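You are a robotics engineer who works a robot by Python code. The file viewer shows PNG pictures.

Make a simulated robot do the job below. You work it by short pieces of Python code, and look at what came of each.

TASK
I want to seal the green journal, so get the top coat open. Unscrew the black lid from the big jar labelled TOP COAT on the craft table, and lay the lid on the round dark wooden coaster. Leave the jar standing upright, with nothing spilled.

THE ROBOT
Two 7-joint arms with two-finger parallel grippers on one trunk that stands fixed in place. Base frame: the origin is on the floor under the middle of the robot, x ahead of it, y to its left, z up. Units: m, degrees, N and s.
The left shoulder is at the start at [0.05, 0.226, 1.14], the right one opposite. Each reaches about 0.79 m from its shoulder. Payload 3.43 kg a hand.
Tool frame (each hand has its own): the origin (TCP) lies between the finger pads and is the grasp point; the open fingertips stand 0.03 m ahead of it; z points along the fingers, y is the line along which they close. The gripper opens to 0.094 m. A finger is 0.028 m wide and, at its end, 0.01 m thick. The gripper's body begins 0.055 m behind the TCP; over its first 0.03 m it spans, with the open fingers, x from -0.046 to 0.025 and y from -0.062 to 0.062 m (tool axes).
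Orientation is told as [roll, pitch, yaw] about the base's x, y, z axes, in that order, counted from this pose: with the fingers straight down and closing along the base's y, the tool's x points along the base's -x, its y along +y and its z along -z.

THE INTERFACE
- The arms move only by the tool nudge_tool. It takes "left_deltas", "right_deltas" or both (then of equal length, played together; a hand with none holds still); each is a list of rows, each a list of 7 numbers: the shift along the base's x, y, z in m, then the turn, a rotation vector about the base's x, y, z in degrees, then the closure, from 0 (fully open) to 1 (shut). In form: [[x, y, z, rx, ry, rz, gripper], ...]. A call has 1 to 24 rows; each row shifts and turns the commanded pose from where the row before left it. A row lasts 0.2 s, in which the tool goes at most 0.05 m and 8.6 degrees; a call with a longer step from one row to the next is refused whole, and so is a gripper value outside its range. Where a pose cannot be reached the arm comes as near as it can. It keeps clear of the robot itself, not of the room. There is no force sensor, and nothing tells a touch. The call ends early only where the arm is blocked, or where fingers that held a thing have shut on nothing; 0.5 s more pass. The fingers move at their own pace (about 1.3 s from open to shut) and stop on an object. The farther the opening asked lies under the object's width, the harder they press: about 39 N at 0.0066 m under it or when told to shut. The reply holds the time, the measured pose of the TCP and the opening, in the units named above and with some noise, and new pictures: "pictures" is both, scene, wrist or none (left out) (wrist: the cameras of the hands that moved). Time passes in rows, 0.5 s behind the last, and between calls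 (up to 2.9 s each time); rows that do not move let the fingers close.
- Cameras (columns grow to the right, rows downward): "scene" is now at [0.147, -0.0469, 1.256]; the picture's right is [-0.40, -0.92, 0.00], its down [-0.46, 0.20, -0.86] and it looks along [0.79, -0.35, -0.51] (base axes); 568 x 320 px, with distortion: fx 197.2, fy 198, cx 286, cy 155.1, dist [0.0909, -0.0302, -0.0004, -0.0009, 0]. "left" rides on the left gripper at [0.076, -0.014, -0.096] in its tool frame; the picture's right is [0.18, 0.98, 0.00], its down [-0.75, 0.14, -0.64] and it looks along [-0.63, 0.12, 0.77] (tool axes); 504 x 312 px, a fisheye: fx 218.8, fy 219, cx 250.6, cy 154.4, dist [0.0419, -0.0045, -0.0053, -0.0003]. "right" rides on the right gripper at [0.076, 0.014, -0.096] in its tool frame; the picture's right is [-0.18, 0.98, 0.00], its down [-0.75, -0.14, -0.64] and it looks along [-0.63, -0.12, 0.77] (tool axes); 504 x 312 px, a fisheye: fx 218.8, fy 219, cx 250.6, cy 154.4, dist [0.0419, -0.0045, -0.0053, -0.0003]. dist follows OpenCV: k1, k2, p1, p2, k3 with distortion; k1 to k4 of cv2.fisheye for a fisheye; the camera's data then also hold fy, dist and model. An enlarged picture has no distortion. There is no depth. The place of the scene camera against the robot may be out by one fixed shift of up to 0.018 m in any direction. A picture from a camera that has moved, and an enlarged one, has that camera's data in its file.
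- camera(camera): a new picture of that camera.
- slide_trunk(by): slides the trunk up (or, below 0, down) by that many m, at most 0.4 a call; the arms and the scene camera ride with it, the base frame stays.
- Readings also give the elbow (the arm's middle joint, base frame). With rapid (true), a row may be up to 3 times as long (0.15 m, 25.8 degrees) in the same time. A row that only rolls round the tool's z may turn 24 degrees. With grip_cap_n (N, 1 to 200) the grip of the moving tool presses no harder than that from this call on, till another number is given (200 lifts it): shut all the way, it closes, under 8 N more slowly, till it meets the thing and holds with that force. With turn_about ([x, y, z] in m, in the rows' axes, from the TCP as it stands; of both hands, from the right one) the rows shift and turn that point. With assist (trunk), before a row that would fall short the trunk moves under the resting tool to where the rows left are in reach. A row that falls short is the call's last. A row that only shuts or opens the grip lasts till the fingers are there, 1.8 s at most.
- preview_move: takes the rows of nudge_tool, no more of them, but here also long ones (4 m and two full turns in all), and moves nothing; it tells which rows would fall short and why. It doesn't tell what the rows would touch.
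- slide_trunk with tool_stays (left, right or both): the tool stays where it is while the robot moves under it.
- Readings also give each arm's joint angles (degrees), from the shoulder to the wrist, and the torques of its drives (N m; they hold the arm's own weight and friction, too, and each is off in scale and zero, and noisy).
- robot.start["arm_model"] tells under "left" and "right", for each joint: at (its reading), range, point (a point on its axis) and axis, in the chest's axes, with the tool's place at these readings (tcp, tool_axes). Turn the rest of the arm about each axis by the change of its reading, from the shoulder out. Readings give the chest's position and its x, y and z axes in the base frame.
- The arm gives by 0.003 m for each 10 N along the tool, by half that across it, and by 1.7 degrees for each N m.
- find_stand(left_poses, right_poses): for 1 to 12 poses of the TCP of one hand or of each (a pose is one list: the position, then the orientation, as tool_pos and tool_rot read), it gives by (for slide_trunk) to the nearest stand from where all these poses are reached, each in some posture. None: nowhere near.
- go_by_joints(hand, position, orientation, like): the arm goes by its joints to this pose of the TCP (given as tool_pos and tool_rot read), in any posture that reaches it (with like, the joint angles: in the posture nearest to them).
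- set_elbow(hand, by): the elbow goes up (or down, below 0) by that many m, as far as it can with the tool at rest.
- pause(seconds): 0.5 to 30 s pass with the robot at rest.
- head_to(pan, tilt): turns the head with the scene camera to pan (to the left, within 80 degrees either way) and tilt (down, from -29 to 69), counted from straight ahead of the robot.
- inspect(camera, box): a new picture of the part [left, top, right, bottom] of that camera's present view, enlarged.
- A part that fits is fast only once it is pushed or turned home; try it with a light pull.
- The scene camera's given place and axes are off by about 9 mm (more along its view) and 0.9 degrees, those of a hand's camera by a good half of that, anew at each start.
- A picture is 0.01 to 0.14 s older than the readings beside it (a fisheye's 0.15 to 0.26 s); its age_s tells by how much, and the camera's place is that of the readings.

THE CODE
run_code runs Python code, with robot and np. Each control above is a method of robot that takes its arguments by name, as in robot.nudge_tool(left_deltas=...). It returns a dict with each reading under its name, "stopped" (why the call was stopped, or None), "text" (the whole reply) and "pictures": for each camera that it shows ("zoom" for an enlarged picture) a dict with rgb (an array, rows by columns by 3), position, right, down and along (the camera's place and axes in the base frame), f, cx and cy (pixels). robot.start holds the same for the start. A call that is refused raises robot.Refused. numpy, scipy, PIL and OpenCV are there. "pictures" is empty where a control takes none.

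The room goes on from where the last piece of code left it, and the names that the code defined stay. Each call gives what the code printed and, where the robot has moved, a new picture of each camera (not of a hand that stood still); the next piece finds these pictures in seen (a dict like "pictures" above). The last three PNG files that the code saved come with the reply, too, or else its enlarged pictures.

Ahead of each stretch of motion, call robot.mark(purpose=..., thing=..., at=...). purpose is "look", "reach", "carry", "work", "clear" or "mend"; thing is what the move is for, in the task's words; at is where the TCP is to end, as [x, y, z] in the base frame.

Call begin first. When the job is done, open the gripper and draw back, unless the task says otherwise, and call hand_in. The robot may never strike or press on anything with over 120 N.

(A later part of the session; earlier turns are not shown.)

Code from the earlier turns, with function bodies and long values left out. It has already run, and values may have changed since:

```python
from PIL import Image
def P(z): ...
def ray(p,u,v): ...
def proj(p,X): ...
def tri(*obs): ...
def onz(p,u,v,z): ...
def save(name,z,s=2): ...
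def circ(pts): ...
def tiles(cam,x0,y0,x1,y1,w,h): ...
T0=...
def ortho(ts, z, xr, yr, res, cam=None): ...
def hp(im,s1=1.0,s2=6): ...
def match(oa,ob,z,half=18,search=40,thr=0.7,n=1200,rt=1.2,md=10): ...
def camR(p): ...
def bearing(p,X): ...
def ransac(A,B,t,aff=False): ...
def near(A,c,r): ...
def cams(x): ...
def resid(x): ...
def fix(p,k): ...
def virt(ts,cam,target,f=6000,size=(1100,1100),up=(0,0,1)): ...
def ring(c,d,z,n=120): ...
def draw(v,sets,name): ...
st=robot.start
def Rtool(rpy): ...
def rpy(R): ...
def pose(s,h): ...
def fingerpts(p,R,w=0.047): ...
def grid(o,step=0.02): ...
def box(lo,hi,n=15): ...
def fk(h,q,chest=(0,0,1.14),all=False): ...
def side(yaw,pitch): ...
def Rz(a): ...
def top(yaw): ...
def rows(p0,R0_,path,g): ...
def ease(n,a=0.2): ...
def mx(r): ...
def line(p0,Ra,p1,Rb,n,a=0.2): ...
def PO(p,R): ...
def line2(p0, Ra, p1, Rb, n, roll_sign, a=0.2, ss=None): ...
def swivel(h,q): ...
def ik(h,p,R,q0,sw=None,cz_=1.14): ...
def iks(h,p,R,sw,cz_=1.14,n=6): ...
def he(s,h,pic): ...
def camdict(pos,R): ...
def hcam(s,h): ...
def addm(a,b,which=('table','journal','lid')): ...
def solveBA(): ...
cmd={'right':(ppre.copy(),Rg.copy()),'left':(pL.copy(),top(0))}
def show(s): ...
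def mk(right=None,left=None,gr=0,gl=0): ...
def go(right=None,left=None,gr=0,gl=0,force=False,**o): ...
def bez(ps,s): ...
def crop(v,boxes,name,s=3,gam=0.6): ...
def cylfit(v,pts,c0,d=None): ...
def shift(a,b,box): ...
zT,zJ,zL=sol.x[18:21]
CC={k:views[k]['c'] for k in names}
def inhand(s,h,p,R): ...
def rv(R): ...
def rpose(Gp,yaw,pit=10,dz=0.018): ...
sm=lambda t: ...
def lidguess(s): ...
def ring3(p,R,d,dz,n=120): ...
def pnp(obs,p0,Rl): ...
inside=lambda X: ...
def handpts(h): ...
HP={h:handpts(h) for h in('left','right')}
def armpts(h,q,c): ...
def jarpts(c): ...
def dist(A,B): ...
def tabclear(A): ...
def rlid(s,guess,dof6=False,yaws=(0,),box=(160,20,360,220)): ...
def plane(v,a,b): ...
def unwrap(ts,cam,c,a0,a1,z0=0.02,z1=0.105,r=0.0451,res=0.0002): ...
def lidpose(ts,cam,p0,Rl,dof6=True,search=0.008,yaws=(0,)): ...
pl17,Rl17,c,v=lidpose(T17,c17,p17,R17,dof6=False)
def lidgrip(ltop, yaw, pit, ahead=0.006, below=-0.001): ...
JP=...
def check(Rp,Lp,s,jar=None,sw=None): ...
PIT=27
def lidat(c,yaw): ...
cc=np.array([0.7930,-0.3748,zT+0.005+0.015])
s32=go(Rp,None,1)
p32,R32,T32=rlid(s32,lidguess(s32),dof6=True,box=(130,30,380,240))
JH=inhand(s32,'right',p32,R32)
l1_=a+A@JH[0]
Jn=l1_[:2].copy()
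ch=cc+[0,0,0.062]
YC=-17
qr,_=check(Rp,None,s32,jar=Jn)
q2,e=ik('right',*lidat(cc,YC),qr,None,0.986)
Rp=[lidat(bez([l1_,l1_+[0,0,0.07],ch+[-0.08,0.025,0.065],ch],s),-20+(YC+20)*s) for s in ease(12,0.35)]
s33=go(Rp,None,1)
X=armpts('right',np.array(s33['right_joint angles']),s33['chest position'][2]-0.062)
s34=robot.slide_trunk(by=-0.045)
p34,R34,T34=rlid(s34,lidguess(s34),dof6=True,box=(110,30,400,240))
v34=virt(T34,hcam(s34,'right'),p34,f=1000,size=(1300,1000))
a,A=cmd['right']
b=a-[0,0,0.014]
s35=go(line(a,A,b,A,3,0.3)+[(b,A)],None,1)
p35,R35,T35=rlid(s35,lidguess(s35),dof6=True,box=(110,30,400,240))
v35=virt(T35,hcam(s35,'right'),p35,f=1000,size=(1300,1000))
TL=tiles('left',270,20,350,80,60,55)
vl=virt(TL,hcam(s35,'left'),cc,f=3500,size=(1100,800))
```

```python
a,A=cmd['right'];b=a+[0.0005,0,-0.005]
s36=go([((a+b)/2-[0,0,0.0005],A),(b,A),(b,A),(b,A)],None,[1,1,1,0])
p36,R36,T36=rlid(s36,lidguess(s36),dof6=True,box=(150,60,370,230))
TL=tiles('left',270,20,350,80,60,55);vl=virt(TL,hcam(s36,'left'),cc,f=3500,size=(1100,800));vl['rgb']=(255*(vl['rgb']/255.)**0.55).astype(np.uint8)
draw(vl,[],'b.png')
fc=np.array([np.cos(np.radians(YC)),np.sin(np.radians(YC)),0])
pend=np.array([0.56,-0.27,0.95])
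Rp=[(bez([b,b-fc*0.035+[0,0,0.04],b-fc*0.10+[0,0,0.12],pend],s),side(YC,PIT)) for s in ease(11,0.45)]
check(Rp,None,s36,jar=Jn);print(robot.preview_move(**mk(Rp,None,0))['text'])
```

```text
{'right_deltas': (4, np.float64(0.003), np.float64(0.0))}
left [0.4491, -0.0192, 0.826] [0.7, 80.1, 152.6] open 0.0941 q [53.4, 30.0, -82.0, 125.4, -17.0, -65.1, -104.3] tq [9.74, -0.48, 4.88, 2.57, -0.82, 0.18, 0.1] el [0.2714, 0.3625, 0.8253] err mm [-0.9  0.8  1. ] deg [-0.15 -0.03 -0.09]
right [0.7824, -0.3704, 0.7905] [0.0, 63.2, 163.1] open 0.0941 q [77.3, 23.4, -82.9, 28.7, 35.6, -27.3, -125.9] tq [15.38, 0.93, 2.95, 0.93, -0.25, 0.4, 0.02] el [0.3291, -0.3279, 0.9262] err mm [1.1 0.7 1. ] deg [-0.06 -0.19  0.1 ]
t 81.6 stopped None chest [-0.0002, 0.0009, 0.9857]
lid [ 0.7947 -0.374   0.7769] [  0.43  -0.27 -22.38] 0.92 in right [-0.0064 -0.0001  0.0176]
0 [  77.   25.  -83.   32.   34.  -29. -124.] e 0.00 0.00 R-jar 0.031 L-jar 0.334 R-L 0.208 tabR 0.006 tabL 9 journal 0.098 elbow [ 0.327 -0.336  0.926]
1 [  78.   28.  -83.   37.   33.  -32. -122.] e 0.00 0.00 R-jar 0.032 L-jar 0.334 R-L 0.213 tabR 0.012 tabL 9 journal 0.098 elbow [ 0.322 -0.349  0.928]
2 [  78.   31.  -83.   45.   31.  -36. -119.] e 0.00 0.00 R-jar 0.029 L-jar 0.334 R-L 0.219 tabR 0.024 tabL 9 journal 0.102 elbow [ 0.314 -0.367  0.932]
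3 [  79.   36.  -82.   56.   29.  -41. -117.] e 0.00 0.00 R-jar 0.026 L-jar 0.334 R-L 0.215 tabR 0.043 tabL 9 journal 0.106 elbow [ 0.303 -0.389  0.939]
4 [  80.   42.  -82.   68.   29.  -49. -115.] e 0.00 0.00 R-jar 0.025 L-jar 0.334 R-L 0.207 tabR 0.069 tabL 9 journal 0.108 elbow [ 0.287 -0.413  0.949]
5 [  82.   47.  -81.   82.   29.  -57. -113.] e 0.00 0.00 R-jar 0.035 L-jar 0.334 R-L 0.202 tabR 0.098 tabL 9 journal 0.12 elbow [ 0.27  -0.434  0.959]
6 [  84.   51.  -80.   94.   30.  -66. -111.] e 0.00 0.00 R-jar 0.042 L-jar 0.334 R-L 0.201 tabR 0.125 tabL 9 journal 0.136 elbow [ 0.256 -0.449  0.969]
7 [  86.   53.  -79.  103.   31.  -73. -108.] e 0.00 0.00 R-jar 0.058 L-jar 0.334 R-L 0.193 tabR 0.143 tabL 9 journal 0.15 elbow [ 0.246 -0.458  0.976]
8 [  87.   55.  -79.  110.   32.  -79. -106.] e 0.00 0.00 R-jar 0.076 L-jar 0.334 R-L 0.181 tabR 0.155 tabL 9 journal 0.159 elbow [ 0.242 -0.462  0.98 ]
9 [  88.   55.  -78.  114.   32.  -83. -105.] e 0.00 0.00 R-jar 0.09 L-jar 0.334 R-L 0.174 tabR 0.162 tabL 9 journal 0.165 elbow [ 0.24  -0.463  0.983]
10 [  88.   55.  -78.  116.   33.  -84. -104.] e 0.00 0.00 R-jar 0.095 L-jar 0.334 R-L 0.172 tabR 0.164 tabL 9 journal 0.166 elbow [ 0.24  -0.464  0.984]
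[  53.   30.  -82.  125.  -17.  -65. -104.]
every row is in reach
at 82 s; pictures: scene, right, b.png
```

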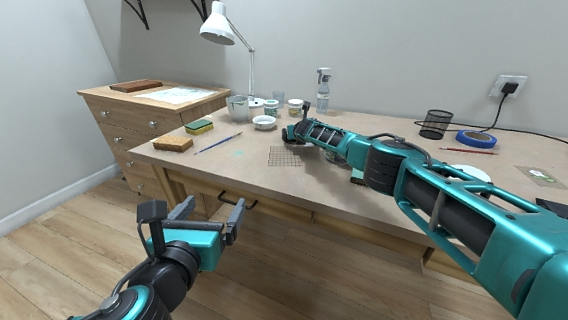

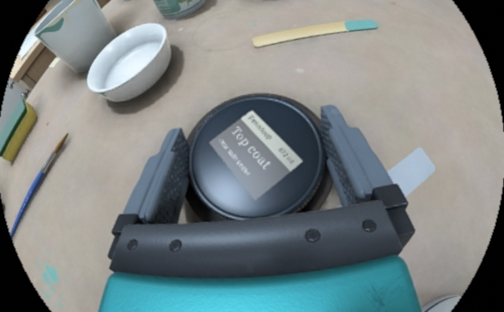

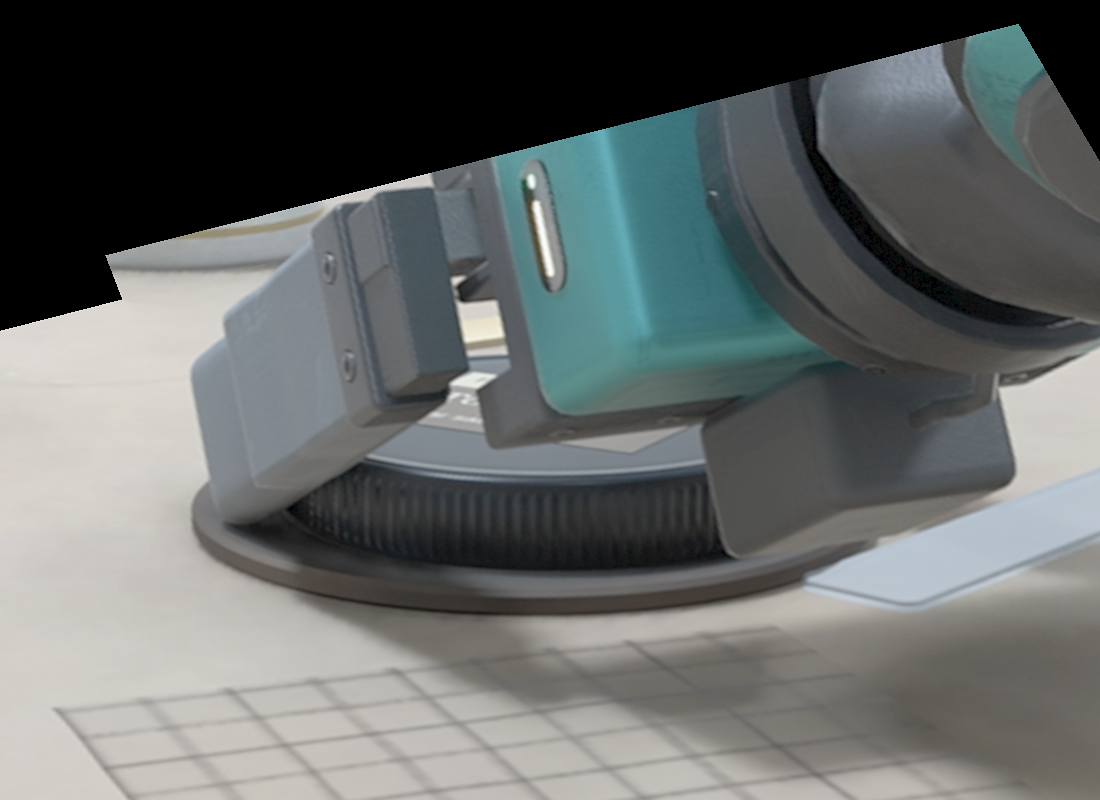

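```python
pend=np.array([0.55,-0.28,0.98])
Rp=[(bez([b,b-fc*0.025+[0,0,0.05],b-fc*0.08+[0,0,0.15],pend],s),side(YC,PIT)) for s in ease(12,0.45)];Rp.append(Rp[-1])
robot.mark(purpose='clear',thing='black lid',at=[*map(float,pend)])
s37=go(Rp,None,0)
T37=tiles('right',60,30,500,250,90,90);c37=hcam(s37,'right')
p37,R37,c,v=lidpose(T37,c37,p36,R36);print(p37,rv(R37),R37[:,2],c)
TL=tiles('left',260,10,490,160,70,70);vl=virt(TL,hcam(s37,'left'),[0.62,-0.43,0.79],f=1300,size=(1400,600));draw(vl,[],'a.png')
TS=tiles('scene',130,70,568,230,120,68);cs37=dict(CC['scene']);cs37['position']=CC['scene']['position']+np.array(s37['chest position'])-st['chest position']
Image.fromarray(np.hstack([grid(ortho(t,zJ,(0.33,0.90),(-0.70,-0.18),0.0009,c),0.05) for t,c in((T0['scene'],CC['scene']),(TS,cs37))])).save('b.png')
save('c.png',robot.inspect(camera='scene',box=[255,105,425,205]))
```

```text
{'right_deltas': (13, np.float64(0.051), np.float64(0.0))}
Traceback (most recent call last):
  File "code66", line 5, in <module>
    s37=go(Rp,None,0)
  File "code19", line 19, in go
    s=robot.nudge_tool(**kw,**o)
Refused: row 7 steps farther than a row can; nothing moved
at 82 s; pictures: scene
```

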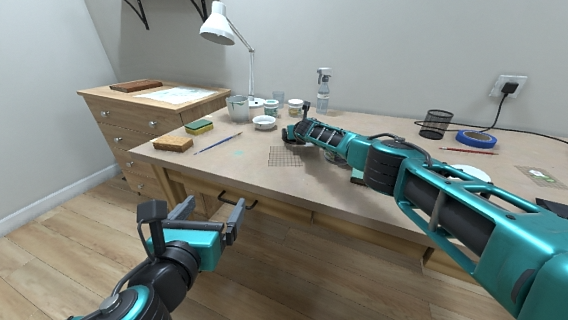

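```python
Rp=[(bez([b,b-fc*0.025+[0,0,0.05],b-fc*0.08+[0,0,0.15],pend],s),side(YC,PIT)) for s in ease(14,0.4)];Rp.append(Rp[-1])
s37=go(Rp,None,0)
T37=tiles('right',60,30,500,250,90,90);c37=hcam(s37,'right')
p37,R37,c,v=lidpose(T37,c37,p36,R36);print(p37,rv(R37),R37[:,2],c)
TL=tiles('left',260,10,490,160,70,70);vl=virt(TL,hcam(s37,'left'),[0.62,-0.43,0.79],f=1300,size=(1400,600));draw(vl,[],'a.png')
TS=tiles('scene',130,70,568,230,120,68);cs37=dict(CC['scene']);cs37['position']=CC['scene']['position']+np.array(s37['chest position'])-st['chest position']
Image.fromarray(np.hstack([grid(ortho(t,zJ,(0.33,0.90),(-0.70,-0.18),0.0009,c),0.05) for t,c in((T0['right'],CC['right']),(T37,c37))])).save('b.png')
save('c.png',robot.inspect(camera='right',box=[170,40,450,220]))
```

```text
{'right_deltas': (15, np.float64(0.0433), np.float64(0.0))}
left [0.4492, -0.0192, 0.8259] [0.7, 80.0, 152.6] open 0.0941 q [53.5, 30.0, -81.9, 125.5, -16.8, -65.2, -104.4] tq [9.75, -0.92, 4.58, 2.26, -0.87, 0.12, 0.1] el [0.2714, 0.3625, 0.8253] err mm [-0.8  0.8  0.9] deg [-0.11  0.06 -0.09]
right [0.551, -0.2787, 0.9794] [0.0, 63.0, 163.0] open 0.0941 q [93.0, 56.9, -77.6, 116.7, 37.3, -85.2, -106.7] tq [11.13, -0.78, 6.69, -0.52, -0.76, 0.33, -0.08] el [0.2298, -0.4716, 0.9989] err mm [ 1.   1.3 -0.6] deg [0. 0. 0.]
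t 84.8 stopped None chest [-0.0005, 0.0, 0.9844]
[ 0.7939 -0.3725  0.7786] [  0.03   0.02 -22.71] [ 0.0003 -0.0006  1.    ] 0.902226448059082
at 85 s; pictures: scene, right, a.png, b.png, c.png
```

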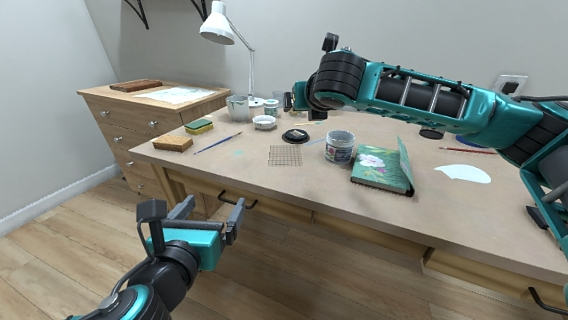

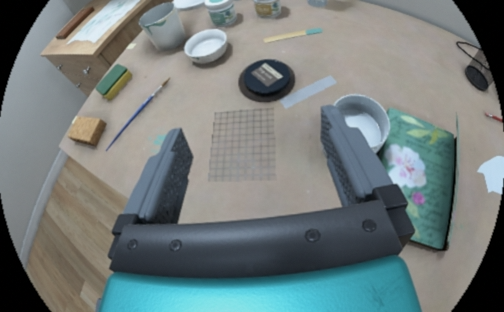

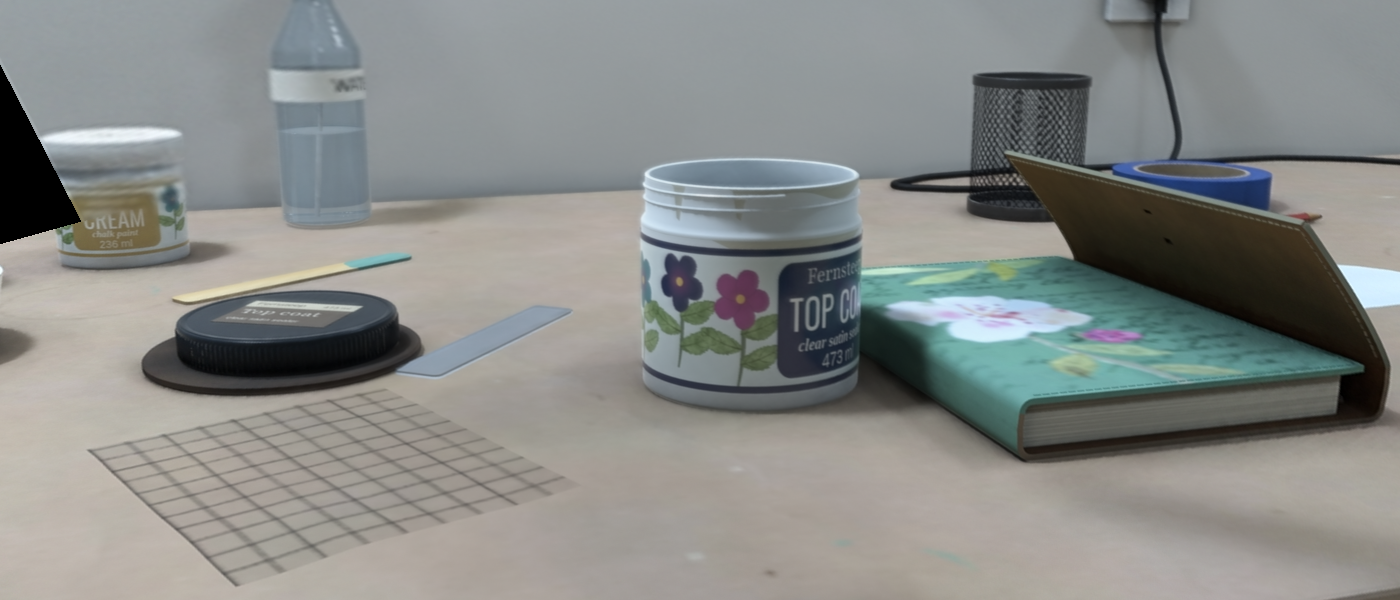

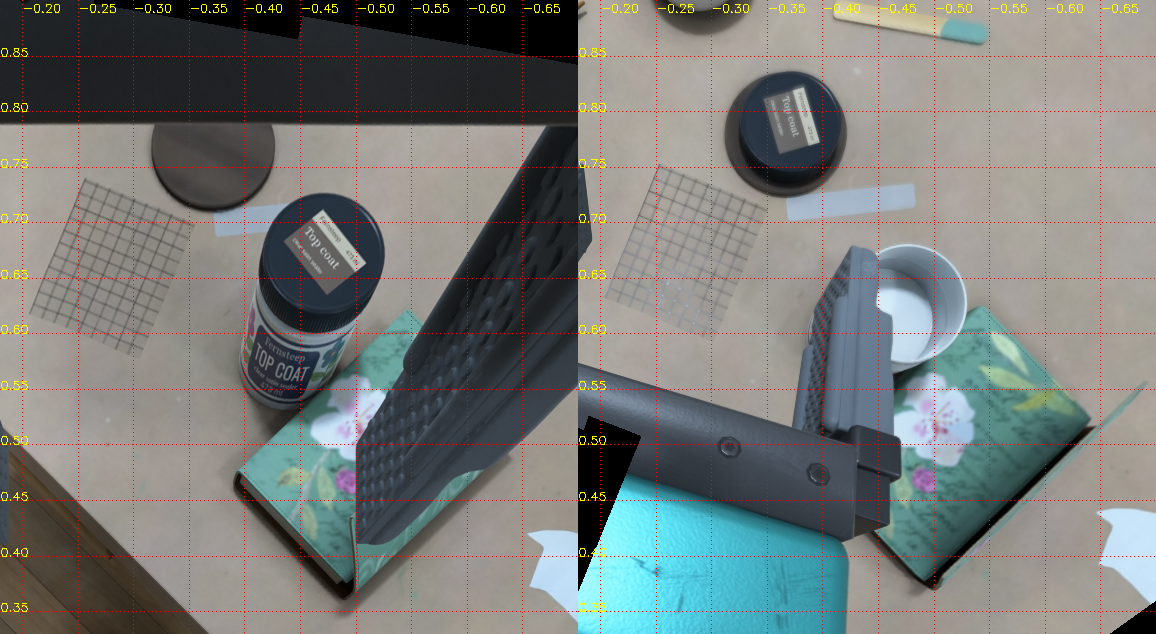

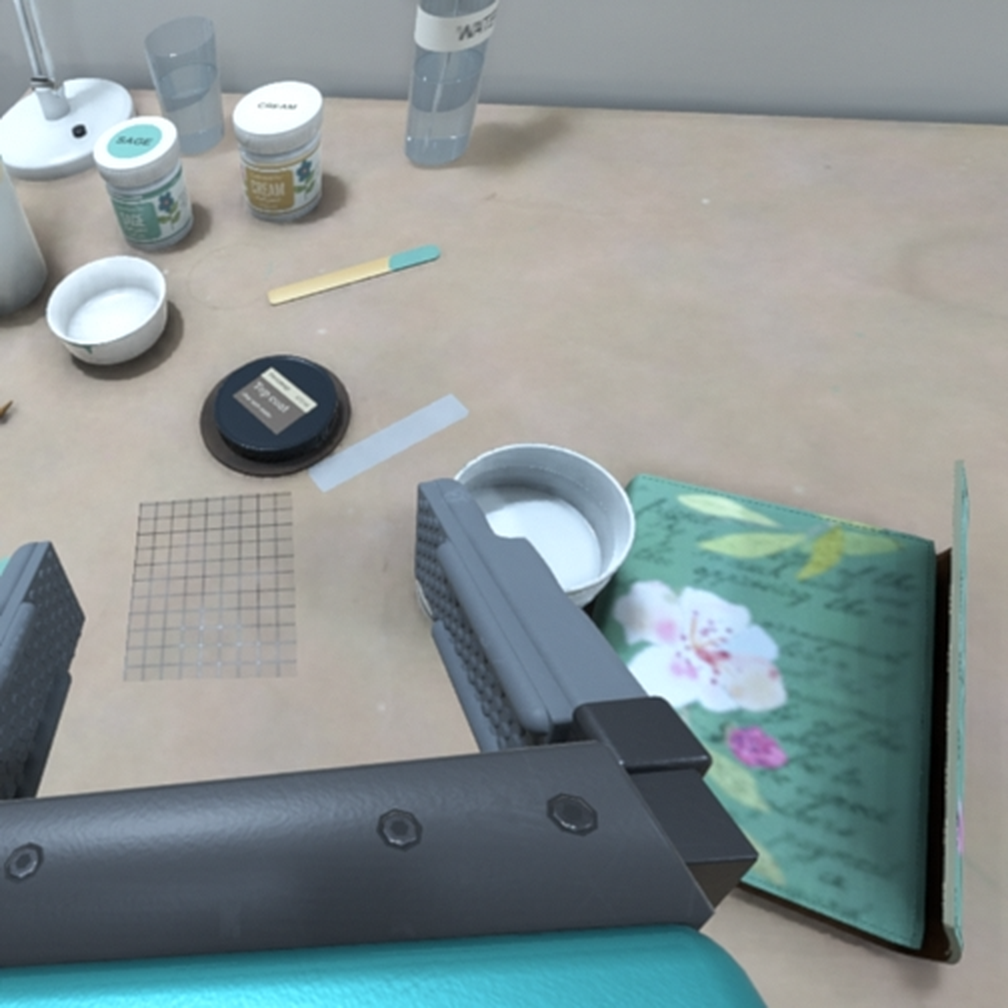

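Request:
hand_in()

```text
Handed in.
```

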